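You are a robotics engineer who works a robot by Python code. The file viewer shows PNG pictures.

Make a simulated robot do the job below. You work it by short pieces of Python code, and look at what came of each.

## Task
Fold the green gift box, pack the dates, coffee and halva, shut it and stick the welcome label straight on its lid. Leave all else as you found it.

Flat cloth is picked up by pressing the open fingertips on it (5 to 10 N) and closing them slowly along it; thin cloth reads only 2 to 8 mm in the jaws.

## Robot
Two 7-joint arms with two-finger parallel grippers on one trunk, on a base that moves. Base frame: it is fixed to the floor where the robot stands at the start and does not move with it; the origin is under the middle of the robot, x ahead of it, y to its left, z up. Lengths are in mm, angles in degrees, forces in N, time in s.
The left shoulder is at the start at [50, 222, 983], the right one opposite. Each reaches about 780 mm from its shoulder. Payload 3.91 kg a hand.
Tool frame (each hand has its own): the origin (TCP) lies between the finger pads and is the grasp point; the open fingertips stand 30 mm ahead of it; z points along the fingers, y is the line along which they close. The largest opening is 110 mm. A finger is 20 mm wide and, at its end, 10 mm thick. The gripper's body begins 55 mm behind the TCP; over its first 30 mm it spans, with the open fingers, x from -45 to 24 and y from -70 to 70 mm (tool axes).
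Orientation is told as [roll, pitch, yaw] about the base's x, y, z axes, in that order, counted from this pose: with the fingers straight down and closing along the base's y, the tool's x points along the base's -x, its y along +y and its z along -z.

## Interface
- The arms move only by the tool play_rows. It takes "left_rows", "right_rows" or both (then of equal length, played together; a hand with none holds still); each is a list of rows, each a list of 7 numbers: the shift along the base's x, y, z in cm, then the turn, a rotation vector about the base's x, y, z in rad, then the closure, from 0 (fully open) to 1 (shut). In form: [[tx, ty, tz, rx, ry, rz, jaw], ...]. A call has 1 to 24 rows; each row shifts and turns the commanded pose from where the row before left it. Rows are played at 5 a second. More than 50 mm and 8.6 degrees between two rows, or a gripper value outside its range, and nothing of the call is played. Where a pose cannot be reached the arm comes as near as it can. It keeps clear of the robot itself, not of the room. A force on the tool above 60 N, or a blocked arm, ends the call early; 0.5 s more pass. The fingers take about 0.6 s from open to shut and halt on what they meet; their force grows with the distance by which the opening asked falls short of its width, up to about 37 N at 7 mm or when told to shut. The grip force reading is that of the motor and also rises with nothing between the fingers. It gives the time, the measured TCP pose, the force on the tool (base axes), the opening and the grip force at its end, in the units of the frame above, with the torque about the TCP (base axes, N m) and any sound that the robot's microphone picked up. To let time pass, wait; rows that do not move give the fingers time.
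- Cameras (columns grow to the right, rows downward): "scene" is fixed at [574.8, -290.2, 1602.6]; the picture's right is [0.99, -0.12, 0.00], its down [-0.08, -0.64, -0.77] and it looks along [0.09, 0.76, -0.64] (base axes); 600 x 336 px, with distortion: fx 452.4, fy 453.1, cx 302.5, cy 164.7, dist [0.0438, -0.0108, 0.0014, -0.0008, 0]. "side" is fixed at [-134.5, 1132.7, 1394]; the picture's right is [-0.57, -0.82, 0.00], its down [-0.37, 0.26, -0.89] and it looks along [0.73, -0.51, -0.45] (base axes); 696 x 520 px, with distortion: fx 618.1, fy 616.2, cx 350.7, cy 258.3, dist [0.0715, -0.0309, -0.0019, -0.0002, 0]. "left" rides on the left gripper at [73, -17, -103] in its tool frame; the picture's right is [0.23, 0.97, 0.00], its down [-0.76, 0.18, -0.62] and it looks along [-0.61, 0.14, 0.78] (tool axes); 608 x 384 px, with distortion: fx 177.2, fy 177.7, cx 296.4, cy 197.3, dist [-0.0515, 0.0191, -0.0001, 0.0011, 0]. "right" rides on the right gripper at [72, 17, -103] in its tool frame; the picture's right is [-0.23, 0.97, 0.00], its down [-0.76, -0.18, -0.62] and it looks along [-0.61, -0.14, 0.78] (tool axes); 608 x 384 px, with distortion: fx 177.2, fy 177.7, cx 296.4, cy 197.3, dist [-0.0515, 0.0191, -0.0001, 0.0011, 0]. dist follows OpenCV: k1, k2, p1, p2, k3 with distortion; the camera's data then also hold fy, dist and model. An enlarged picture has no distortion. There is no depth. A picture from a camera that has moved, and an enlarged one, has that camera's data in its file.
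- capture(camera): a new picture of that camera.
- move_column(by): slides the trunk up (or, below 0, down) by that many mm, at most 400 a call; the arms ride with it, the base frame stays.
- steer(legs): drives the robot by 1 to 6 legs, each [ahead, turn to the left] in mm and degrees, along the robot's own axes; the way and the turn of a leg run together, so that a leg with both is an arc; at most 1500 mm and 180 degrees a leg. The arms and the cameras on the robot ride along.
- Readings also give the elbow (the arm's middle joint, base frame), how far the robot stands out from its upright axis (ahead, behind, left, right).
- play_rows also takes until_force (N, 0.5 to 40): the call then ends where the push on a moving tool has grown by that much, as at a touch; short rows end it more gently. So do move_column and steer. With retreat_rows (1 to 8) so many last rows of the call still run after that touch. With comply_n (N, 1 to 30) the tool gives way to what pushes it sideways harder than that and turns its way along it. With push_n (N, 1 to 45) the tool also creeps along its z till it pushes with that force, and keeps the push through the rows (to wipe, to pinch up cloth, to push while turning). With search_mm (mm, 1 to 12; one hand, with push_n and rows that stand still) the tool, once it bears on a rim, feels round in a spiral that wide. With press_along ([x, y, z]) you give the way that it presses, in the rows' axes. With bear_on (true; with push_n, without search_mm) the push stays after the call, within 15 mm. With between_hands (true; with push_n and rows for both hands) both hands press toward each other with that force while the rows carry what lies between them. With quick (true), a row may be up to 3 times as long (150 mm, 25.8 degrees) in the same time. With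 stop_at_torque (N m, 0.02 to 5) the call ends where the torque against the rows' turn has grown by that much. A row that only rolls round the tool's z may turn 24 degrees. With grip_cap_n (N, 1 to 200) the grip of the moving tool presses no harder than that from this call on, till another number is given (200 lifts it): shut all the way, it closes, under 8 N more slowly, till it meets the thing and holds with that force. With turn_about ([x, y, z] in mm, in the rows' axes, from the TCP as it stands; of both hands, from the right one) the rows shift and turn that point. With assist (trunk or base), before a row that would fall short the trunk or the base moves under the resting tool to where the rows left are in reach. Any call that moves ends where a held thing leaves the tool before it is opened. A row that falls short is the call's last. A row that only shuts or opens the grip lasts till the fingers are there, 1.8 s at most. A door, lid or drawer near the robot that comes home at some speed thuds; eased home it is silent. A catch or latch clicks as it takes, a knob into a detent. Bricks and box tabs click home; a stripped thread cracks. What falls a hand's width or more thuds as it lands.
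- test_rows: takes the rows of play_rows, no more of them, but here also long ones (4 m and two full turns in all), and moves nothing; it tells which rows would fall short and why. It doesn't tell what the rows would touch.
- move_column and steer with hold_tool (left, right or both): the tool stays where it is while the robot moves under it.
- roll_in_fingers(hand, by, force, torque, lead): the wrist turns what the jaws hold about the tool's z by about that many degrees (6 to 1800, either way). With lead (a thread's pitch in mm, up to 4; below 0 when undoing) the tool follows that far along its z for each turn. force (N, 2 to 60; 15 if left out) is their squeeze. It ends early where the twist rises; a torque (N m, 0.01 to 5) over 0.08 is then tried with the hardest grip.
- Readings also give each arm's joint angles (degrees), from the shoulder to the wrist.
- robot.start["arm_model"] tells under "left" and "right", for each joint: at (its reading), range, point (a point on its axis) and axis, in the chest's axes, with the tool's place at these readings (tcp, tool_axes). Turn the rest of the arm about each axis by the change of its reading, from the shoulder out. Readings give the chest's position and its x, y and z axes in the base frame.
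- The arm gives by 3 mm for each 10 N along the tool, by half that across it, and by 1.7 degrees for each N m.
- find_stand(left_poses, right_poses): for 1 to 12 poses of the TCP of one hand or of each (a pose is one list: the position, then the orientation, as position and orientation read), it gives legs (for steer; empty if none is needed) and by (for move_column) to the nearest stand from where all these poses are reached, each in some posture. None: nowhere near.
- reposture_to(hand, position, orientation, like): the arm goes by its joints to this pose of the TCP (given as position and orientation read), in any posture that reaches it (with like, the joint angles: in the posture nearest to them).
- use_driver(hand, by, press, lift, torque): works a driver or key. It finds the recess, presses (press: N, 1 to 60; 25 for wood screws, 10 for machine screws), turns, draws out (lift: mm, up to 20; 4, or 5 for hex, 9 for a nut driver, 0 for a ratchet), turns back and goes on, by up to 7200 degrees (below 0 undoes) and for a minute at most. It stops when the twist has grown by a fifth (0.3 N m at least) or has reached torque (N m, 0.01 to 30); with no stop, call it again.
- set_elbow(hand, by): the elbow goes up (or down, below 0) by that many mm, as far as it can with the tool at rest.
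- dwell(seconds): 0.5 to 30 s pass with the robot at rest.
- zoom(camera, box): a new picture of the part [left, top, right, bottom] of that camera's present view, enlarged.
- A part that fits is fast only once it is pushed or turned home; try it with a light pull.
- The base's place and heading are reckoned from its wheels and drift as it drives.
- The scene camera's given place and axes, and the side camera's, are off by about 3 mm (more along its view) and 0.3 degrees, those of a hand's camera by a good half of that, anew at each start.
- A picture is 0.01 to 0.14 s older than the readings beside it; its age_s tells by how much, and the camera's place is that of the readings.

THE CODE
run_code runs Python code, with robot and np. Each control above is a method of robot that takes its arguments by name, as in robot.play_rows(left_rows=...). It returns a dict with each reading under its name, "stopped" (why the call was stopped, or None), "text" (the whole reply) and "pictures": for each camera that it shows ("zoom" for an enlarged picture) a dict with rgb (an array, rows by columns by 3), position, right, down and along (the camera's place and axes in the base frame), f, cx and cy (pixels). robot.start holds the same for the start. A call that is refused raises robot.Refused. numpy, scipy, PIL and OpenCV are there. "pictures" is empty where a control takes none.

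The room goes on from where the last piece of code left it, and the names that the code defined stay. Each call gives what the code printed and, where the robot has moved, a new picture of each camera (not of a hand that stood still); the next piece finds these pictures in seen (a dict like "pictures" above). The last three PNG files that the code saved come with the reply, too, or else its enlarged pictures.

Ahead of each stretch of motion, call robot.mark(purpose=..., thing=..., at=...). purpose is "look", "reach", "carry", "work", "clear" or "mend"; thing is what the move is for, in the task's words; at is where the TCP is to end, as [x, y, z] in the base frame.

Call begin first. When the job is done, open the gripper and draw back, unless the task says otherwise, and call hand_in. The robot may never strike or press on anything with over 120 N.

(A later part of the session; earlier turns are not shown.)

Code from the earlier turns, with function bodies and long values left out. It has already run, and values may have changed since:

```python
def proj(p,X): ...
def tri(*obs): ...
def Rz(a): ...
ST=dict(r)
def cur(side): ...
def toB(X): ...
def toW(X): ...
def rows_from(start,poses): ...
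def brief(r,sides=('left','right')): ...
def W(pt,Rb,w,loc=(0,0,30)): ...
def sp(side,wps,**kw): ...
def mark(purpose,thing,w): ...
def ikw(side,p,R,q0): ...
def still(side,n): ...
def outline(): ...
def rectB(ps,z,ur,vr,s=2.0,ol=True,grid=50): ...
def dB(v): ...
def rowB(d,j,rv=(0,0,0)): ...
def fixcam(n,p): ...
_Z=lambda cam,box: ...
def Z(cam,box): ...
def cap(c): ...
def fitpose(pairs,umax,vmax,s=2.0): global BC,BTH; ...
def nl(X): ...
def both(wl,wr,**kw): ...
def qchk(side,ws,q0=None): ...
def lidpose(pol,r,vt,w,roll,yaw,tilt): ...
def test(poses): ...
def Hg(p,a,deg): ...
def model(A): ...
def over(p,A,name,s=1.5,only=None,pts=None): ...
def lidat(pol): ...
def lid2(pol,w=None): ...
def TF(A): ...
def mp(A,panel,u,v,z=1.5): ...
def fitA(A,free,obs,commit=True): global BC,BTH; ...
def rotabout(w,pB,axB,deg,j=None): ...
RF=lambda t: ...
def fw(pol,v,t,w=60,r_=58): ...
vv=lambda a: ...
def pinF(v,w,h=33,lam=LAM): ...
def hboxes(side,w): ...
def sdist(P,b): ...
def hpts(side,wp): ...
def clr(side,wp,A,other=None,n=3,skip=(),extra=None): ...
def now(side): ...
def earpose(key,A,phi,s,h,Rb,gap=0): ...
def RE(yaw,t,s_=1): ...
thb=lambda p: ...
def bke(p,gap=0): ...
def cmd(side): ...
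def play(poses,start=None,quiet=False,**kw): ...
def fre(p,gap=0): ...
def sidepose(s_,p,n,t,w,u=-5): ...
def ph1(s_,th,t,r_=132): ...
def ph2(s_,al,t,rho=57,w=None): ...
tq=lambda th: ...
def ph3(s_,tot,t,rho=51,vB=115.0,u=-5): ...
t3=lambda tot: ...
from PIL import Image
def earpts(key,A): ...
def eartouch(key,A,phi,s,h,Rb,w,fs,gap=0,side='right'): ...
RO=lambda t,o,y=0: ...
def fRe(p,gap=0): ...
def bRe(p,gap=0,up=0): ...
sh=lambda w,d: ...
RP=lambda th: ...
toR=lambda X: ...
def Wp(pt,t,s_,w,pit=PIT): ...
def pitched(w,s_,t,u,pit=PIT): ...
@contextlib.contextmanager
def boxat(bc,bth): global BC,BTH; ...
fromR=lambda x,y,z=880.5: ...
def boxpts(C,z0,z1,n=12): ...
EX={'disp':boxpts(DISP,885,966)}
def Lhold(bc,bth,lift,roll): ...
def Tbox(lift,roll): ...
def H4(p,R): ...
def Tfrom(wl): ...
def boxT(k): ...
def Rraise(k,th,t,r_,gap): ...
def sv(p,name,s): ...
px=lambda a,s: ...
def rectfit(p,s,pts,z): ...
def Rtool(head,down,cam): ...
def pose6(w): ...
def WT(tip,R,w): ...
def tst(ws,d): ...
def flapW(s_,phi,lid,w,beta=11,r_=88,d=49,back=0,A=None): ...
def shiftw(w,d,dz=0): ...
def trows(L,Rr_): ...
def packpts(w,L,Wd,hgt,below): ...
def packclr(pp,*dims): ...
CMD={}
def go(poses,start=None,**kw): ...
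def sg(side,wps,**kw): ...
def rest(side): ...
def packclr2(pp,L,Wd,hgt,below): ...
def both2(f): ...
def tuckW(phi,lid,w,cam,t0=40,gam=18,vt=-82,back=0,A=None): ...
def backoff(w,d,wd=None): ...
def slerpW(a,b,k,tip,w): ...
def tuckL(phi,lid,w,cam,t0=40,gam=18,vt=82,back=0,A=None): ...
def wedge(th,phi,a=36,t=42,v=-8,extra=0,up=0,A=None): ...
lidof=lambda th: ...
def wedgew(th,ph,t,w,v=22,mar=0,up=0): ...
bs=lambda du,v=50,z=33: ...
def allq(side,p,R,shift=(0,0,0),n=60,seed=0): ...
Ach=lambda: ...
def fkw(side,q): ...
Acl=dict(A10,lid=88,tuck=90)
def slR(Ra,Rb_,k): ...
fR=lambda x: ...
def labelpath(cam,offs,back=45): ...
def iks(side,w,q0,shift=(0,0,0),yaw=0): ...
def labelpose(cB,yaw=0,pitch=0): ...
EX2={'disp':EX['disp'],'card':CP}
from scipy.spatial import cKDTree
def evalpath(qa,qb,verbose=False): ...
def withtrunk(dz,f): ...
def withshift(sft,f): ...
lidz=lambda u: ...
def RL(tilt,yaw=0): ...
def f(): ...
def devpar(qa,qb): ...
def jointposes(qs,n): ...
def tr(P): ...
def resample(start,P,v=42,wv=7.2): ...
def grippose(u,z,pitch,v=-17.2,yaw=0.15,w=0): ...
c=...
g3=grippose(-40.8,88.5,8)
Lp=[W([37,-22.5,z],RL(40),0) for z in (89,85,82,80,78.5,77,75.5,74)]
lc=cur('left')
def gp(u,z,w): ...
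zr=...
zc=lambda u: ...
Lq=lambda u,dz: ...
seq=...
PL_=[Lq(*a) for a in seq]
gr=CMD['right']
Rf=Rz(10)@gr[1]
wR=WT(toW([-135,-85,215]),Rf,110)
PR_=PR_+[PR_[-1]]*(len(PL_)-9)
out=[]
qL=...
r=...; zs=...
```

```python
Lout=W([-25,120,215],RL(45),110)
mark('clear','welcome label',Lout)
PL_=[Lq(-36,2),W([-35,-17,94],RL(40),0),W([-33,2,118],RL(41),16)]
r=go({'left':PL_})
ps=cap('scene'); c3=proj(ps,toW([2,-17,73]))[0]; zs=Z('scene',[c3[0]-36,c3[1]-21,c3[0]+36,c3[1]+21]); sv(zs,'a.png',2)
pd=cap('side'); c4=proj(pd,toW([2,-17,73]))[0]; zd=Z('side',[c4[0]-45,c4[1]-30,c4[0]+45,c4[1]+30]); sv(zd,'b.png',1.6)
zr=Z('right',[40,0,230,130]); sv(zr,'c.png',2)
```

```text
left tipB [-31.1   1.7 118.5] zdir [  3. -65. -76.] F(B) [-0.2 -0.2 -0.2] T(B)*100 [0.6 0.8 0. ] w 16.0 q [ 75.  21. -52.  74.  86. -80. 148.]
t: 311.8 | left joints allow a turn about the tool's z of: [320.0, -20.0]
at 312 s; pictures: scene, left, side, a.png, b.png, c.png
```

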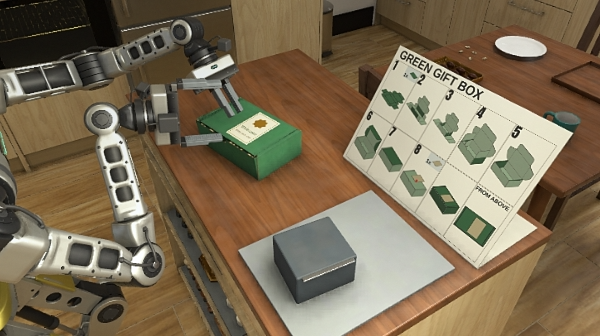

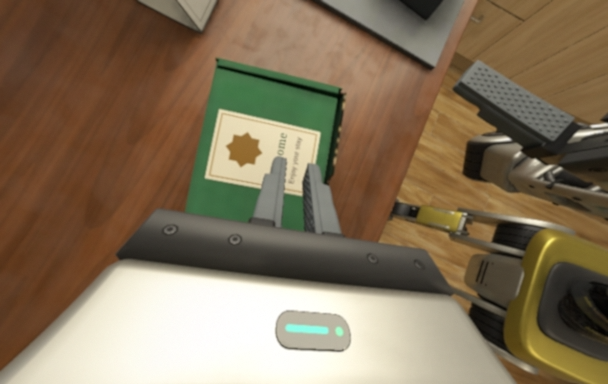

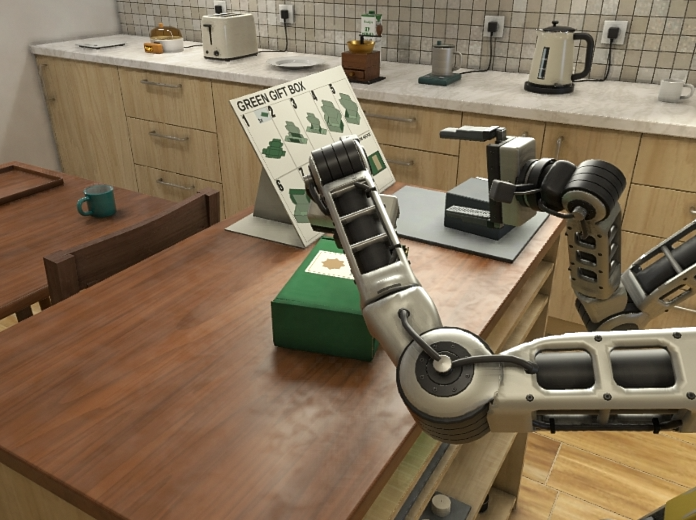

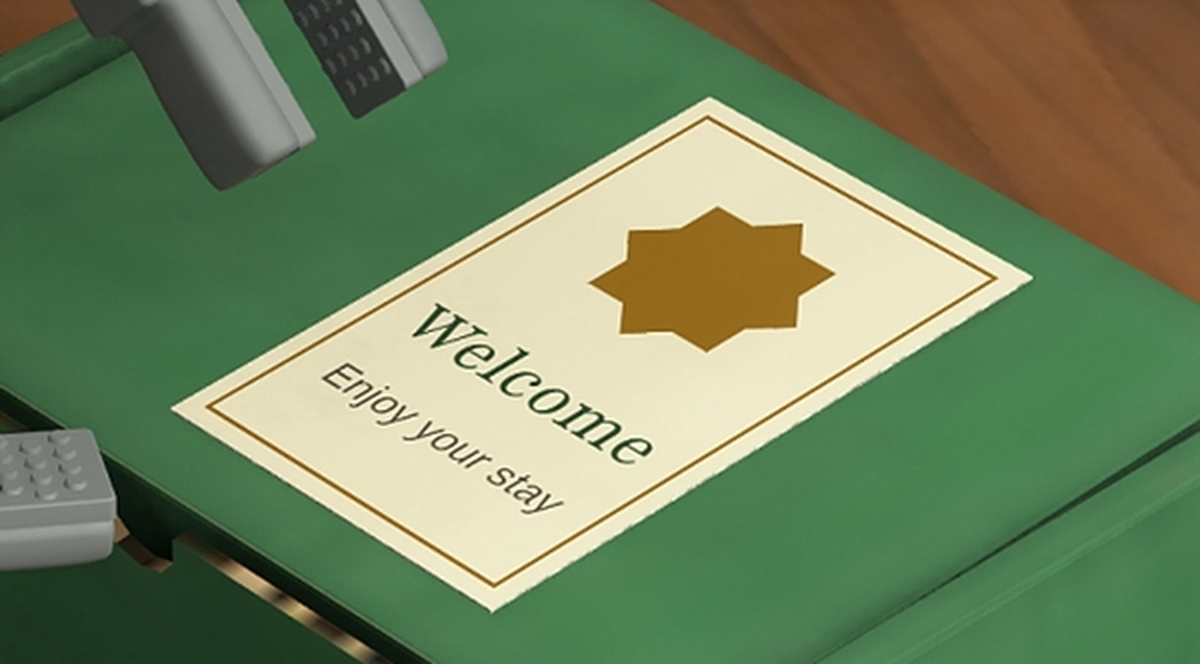

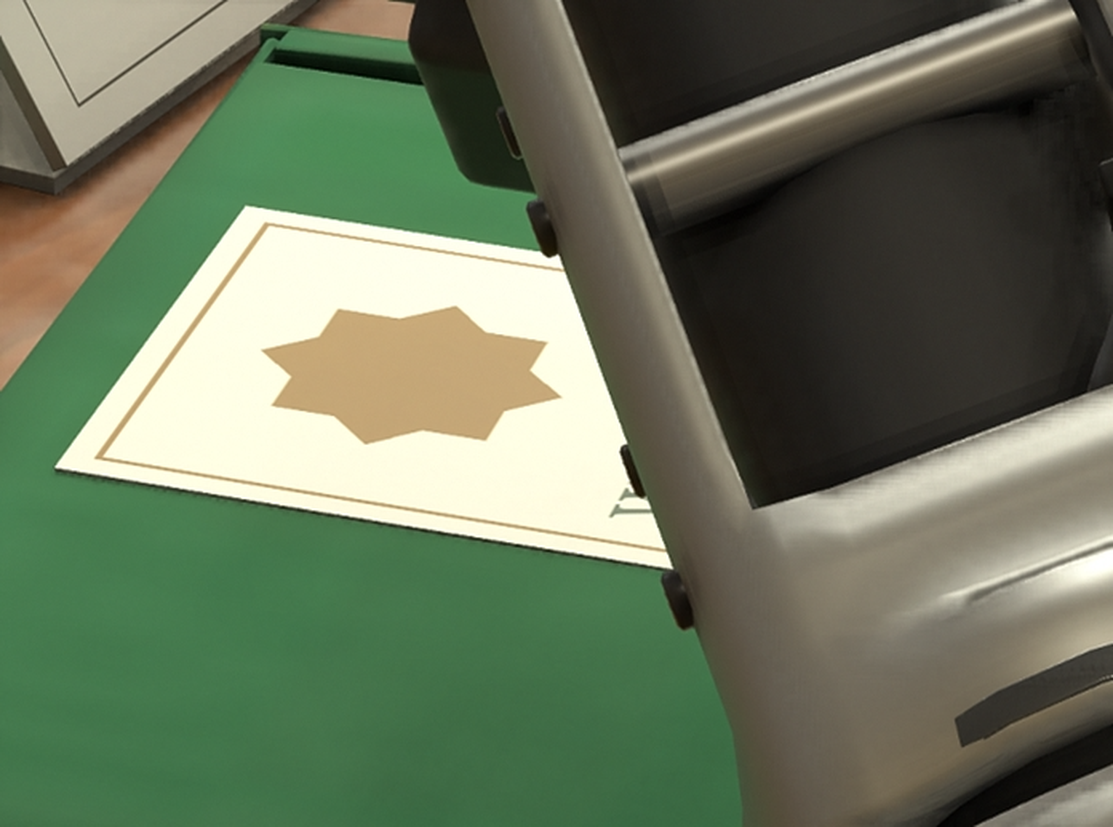

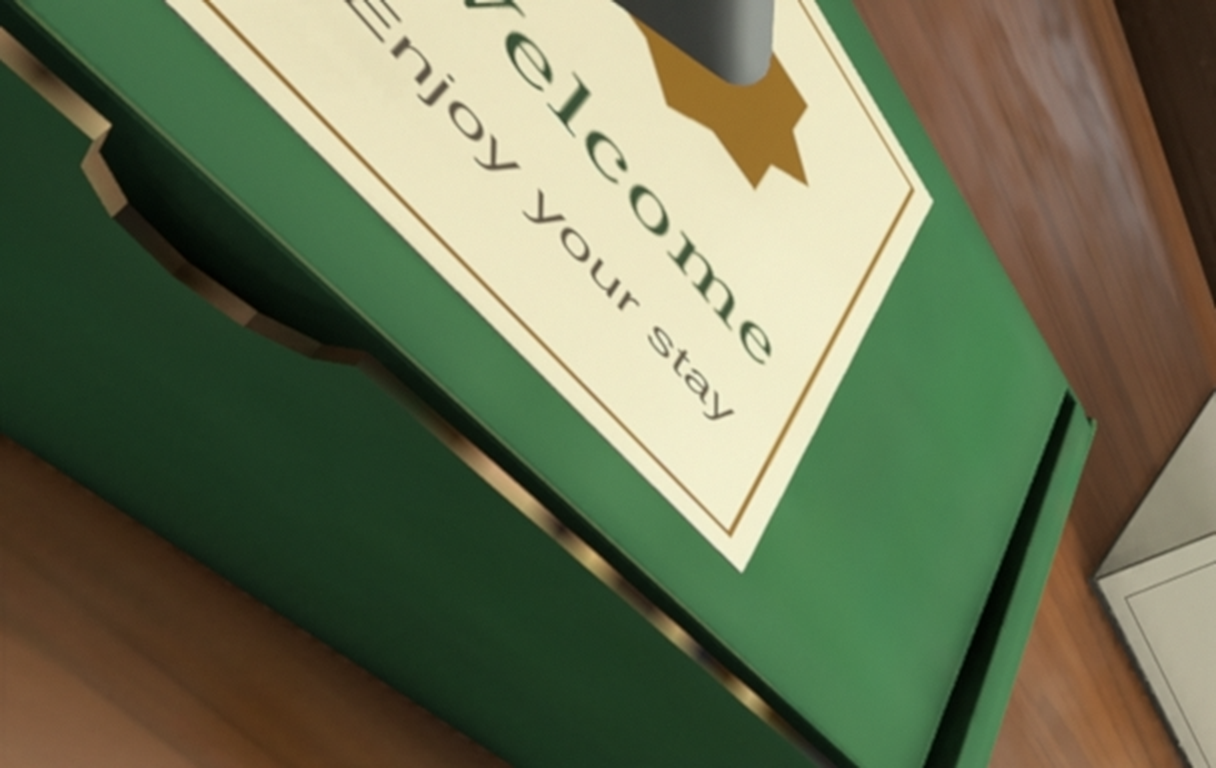

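```python
Lout=W([-40,135,215],RL(42),110)
PL_=sg('left',[Lout],v=38); qchk('left',[Lout]); print([clr('left',w,Acl,other=CMD['right'],n=1)[0] for w in PL_])
if test({'left':PL_}):
    mark('clear','welcome label',Lout)
    r=go({'left':PL_})
    ps=cap('scene'); zs=Z('scene',[c[0]-62,c[1]-42,c[0]+62,c[1]+52]); sv(zs,'a.png',2)
    pl=cap('left'); c5=proj(pl,toW([0,0,73]))[0]; print(c5); zL=Z('left',[c5[0]-110,max(0,c5[1]-85),c5[0]+110,c5[1]+85]); sv(zL,'b.png',2.2)
```

```text
[ 82.  39. -46.  81. 101. -92. 146.] 0.0 elbowB [-218.  443.  211.]
Traceback (most recent call last):
  File "code185", line 2, in <module>
    PL_=sg('left',[Lout],v=38); qchk('left',[Lout]); print([clr('left',w,Acl,other=CMD['right'],n=1)[0] for w in PL_])
                                                            ~~~^^^^^^^^^^^^^^^^^^^^^^^^^^^^^^^^^^^^^
  File "code58", line 34, in clr
    if other is not None: sets['otherhand']=hpts('left' if side=='right' else 'right',other)
                                            ~~~~^^^^^^^^^^^^^^^^^^^^^^^^^^^^^^^^^^^^^^^^^^^^
  File "code58", line 28, in hpts
    for b in hboxes(side,110*(1-wp[2])).values():
                                ~~^^^
IndexError: tuple index out of range
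at 312 s; pictures: none, as the robot has not moved
```

```python
print([clr('left',w,Acl,other=(*cur('right'),0.),n=1)[0] for w in PL_])
if test({'left':PL_}):
    mark('clear','welcome label',Lout)
    r=go({'left':PL_})
    ps=cap('scene'); zs=Z('scene',[c[0]-62,c[1]-42,c[0]+62,c[1]+52]); sv(zs,'a.png',2)
    pl=cap('left'); c5=proj(pl,toW([0,0,73]))[0]; print(c5); zL=Z('left',[c5[0]-110,max(0,c5[1]-85),c5[0]+110,c5[1]+85]); sv(zL,'b.png',2.2)
```

```text
[(50.9, 'lid', 'tip+'), (71.4, 'lid', 'tip+'), (93.9, 'f', 'tip+'), (108.2, 'otherhand', 'tip+'), (110.0, 'otherhand', 'tip+')]
TEST: every row is in reach
left tipB [-38.1 134.7 217.6] zdir [  3. -66. -75.] F(B) [ 0.2 -0.3 -0.6] T(B)*100 [0.3 3.6 1. ] w 110.1 q [ 80.  36. -42.  81.  97. -95. 146.]
t: 313.3 | left joints allow a turn about the tool's z of: [310.0, -20.0]
[277.5 104.1]
at 313 s; pictures: scene, left, side, a.png, b.png
```

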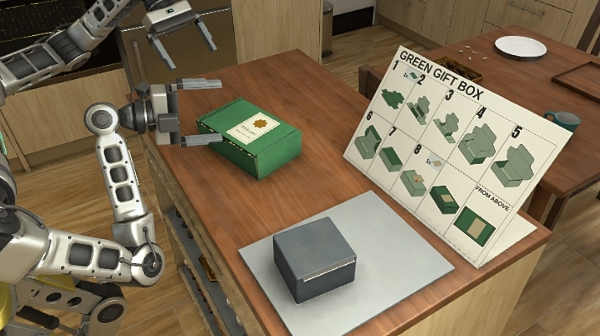

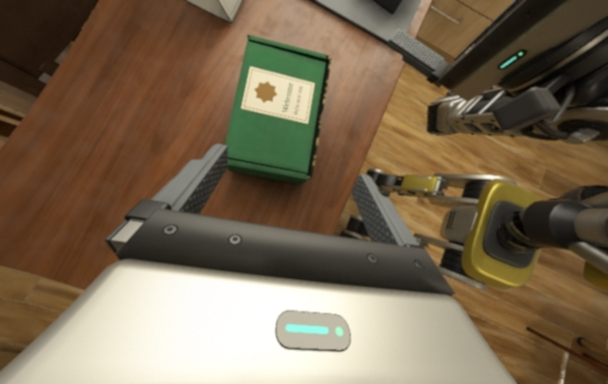

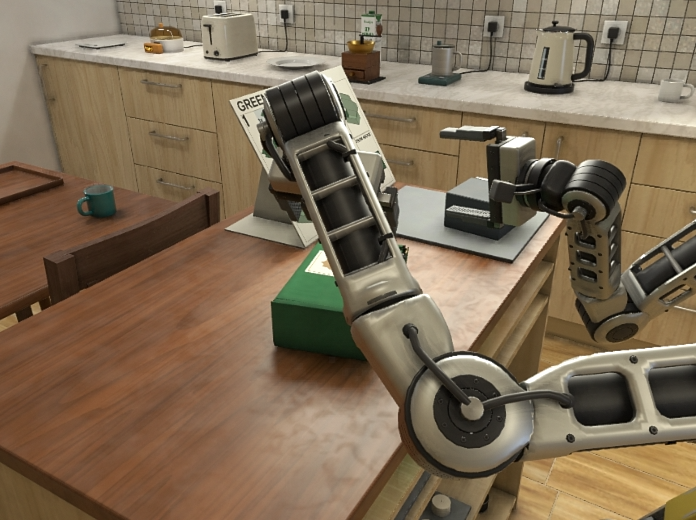

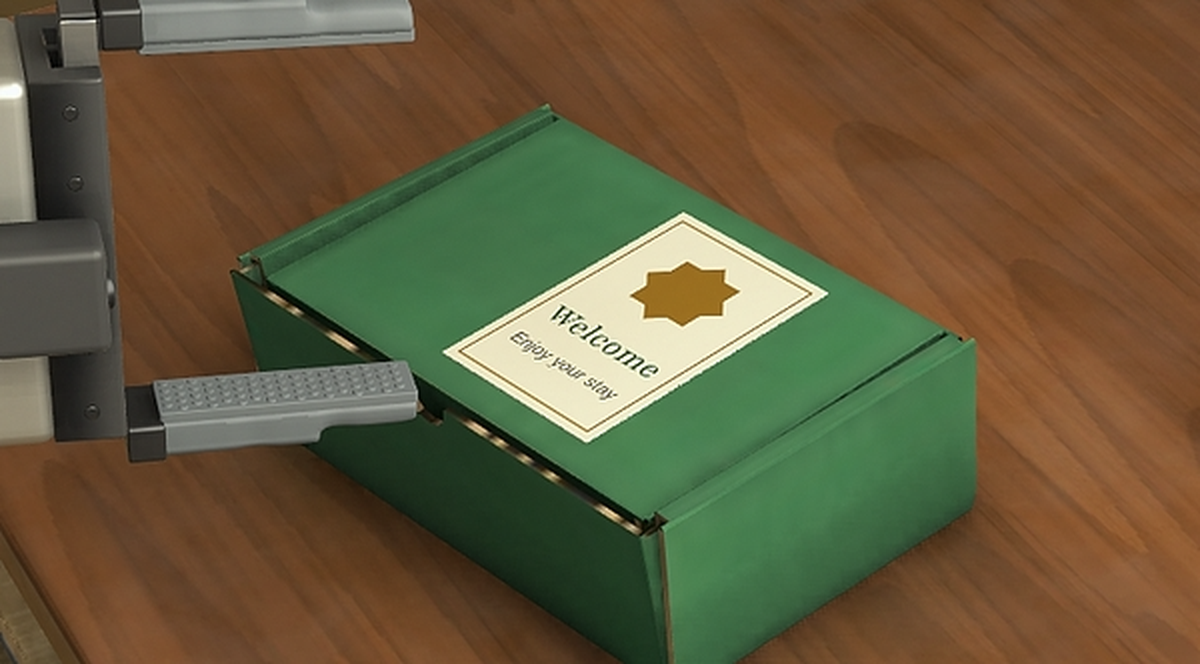

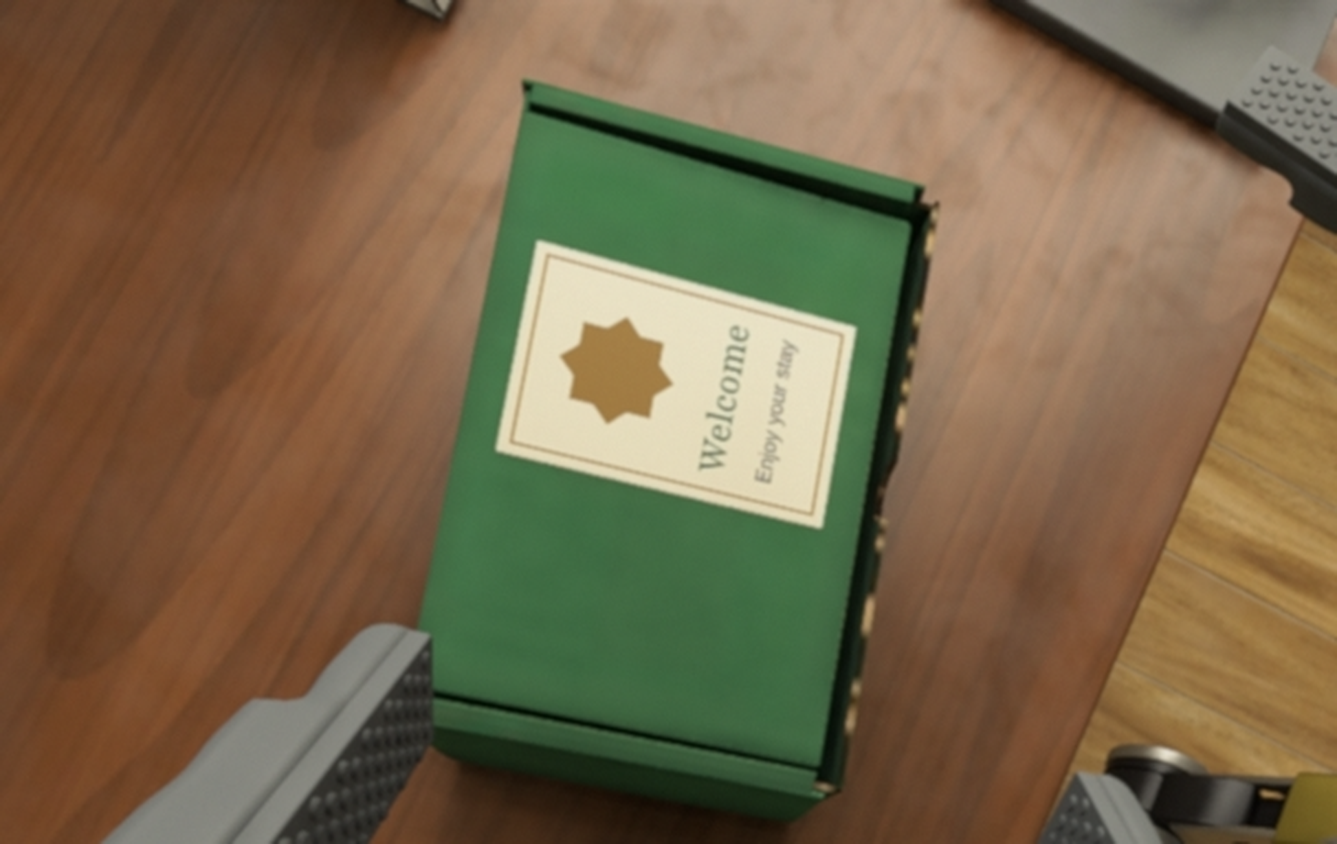

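```python
M={}
for k,a,b in (('starL',(495,451),(683,211)),('starR',(537,240),(829,294)),('freeR',(857,326),(586,443)),('freeL',(823,529),(442,352)),('lid br',(529,110),(943,333)),('lid fr',(911,223),(648,521)),('lid fl',(819,766),(266,278))):
    X,e=tri((zL,px(a,2.2)),(zs,px(b,2))); M[k]=toB(X); print(k,M[k].round(1),e)
ang=lambda a,b:round(float(np.degrees(np.arctan2(*(M[b]-M[a])[[1,0]]))),2)
print('label long',ang('freeR','starR'),ang('freeL','starL'),'short',ang('freeR','freeL')-90,'lid side',ang('lid fr','lid br'),'lid front',ang('lid fr','lid fl')-90)
a0=robot.start['pictures']['scene']['rgb'].astype(np.uint8); a1=ps['rgb'].astype(np.uint8); b0=robot.start['pictures']['side']['rgb'].astype(np.uint8); b1=cap('side')['rgb'].astype(np.uint8)
Image.fromarray(np.vstack([a0,a1])).resize((900,1008),Image.LANCZOS).save('a.png'); Image.fromarray(np.hstack([b0,b1])).save('b.png')
print(clr('right',(*cur('right'),0.),Acl,extra={'disp':EX['disp']},n=2),clr('left',(*cur('left'),0.),Acl,n=1))
```

```text
starL [58.2 21.6 74.7] [0.5, 0.5]
starR [ 58.5 -55.4  74. ] [0.3, 0.3]
freeR [-56.4 -55.9  70.9] [0.3, 0.3]
freeL [-56.6  20.8  70.9] [0.6, 0.6]
lid br [  69.8 -101.1   73.4] [0.2, 0.2]
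lid fr [ -69.5 -101.1   69.4] [0.6, 0.6]
lid fl [-69.9 104.9  69.5] [0.6, 0.6]
label long 0.23 0.36 short 0.1599999999999966 lid side -0.01 lid front 0.12000000000000455
[(95.7, 'f', 'tip-'), (100.4, 'lid', 'tip-')] [(136.2, 'sL', 'tip+')]
at 313 s; pictures: a.png, b.png
```

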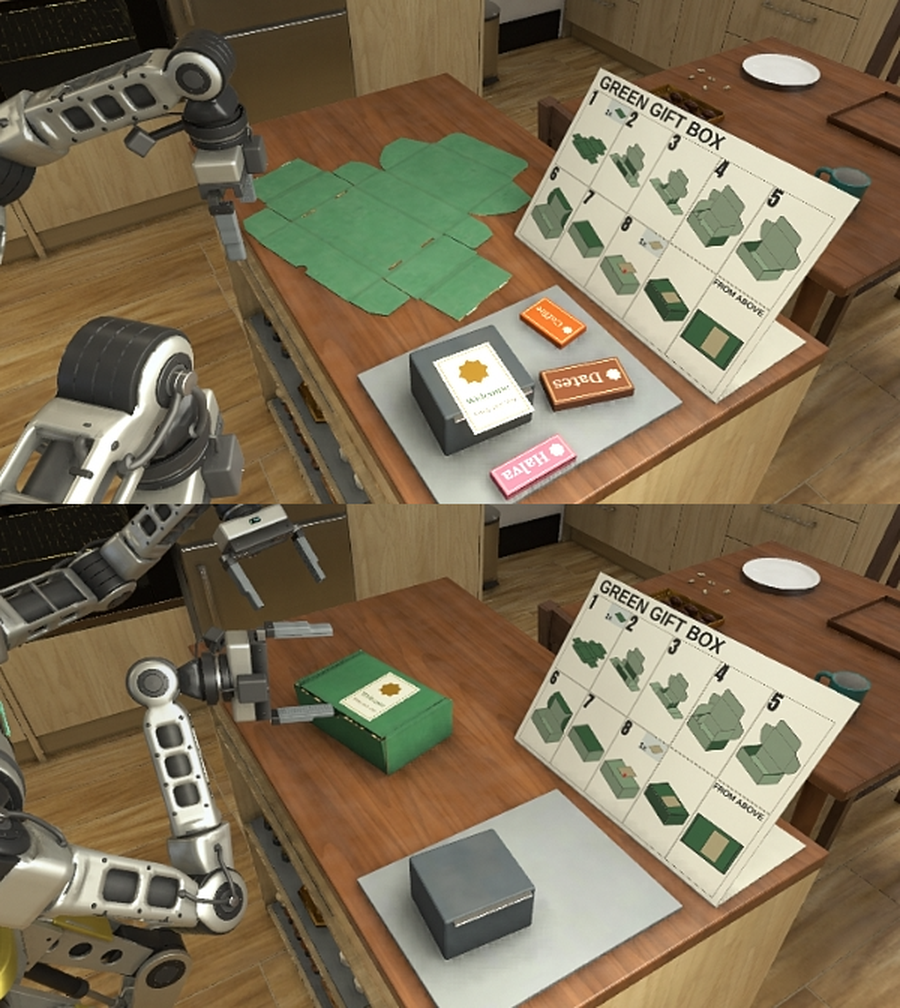

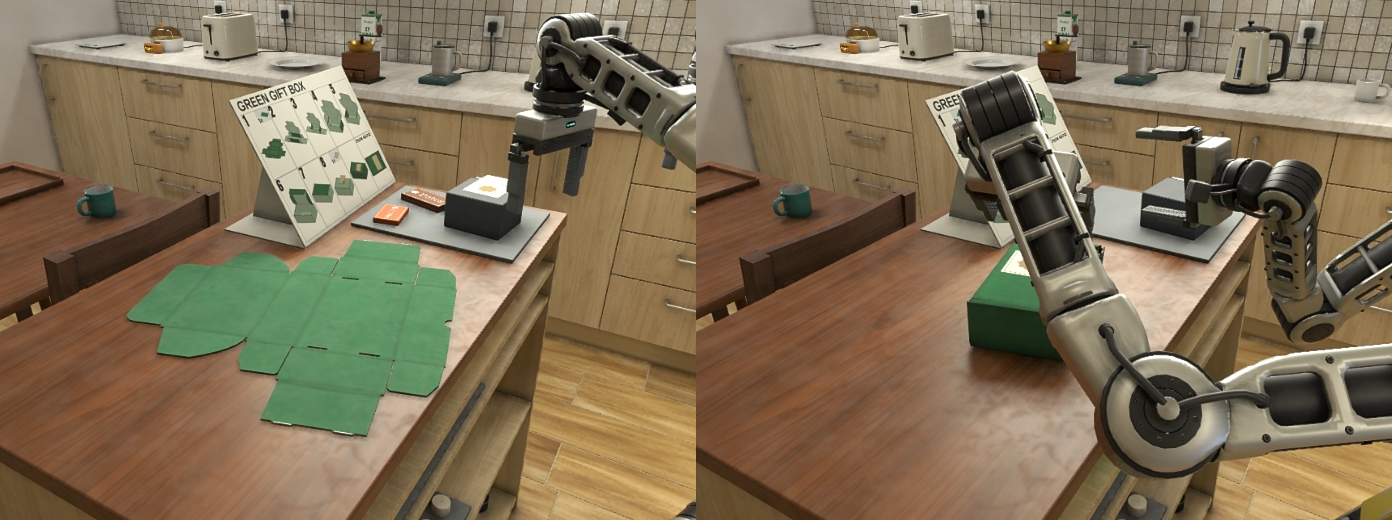

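Request:
hand_in()

```text
Handed in.
```

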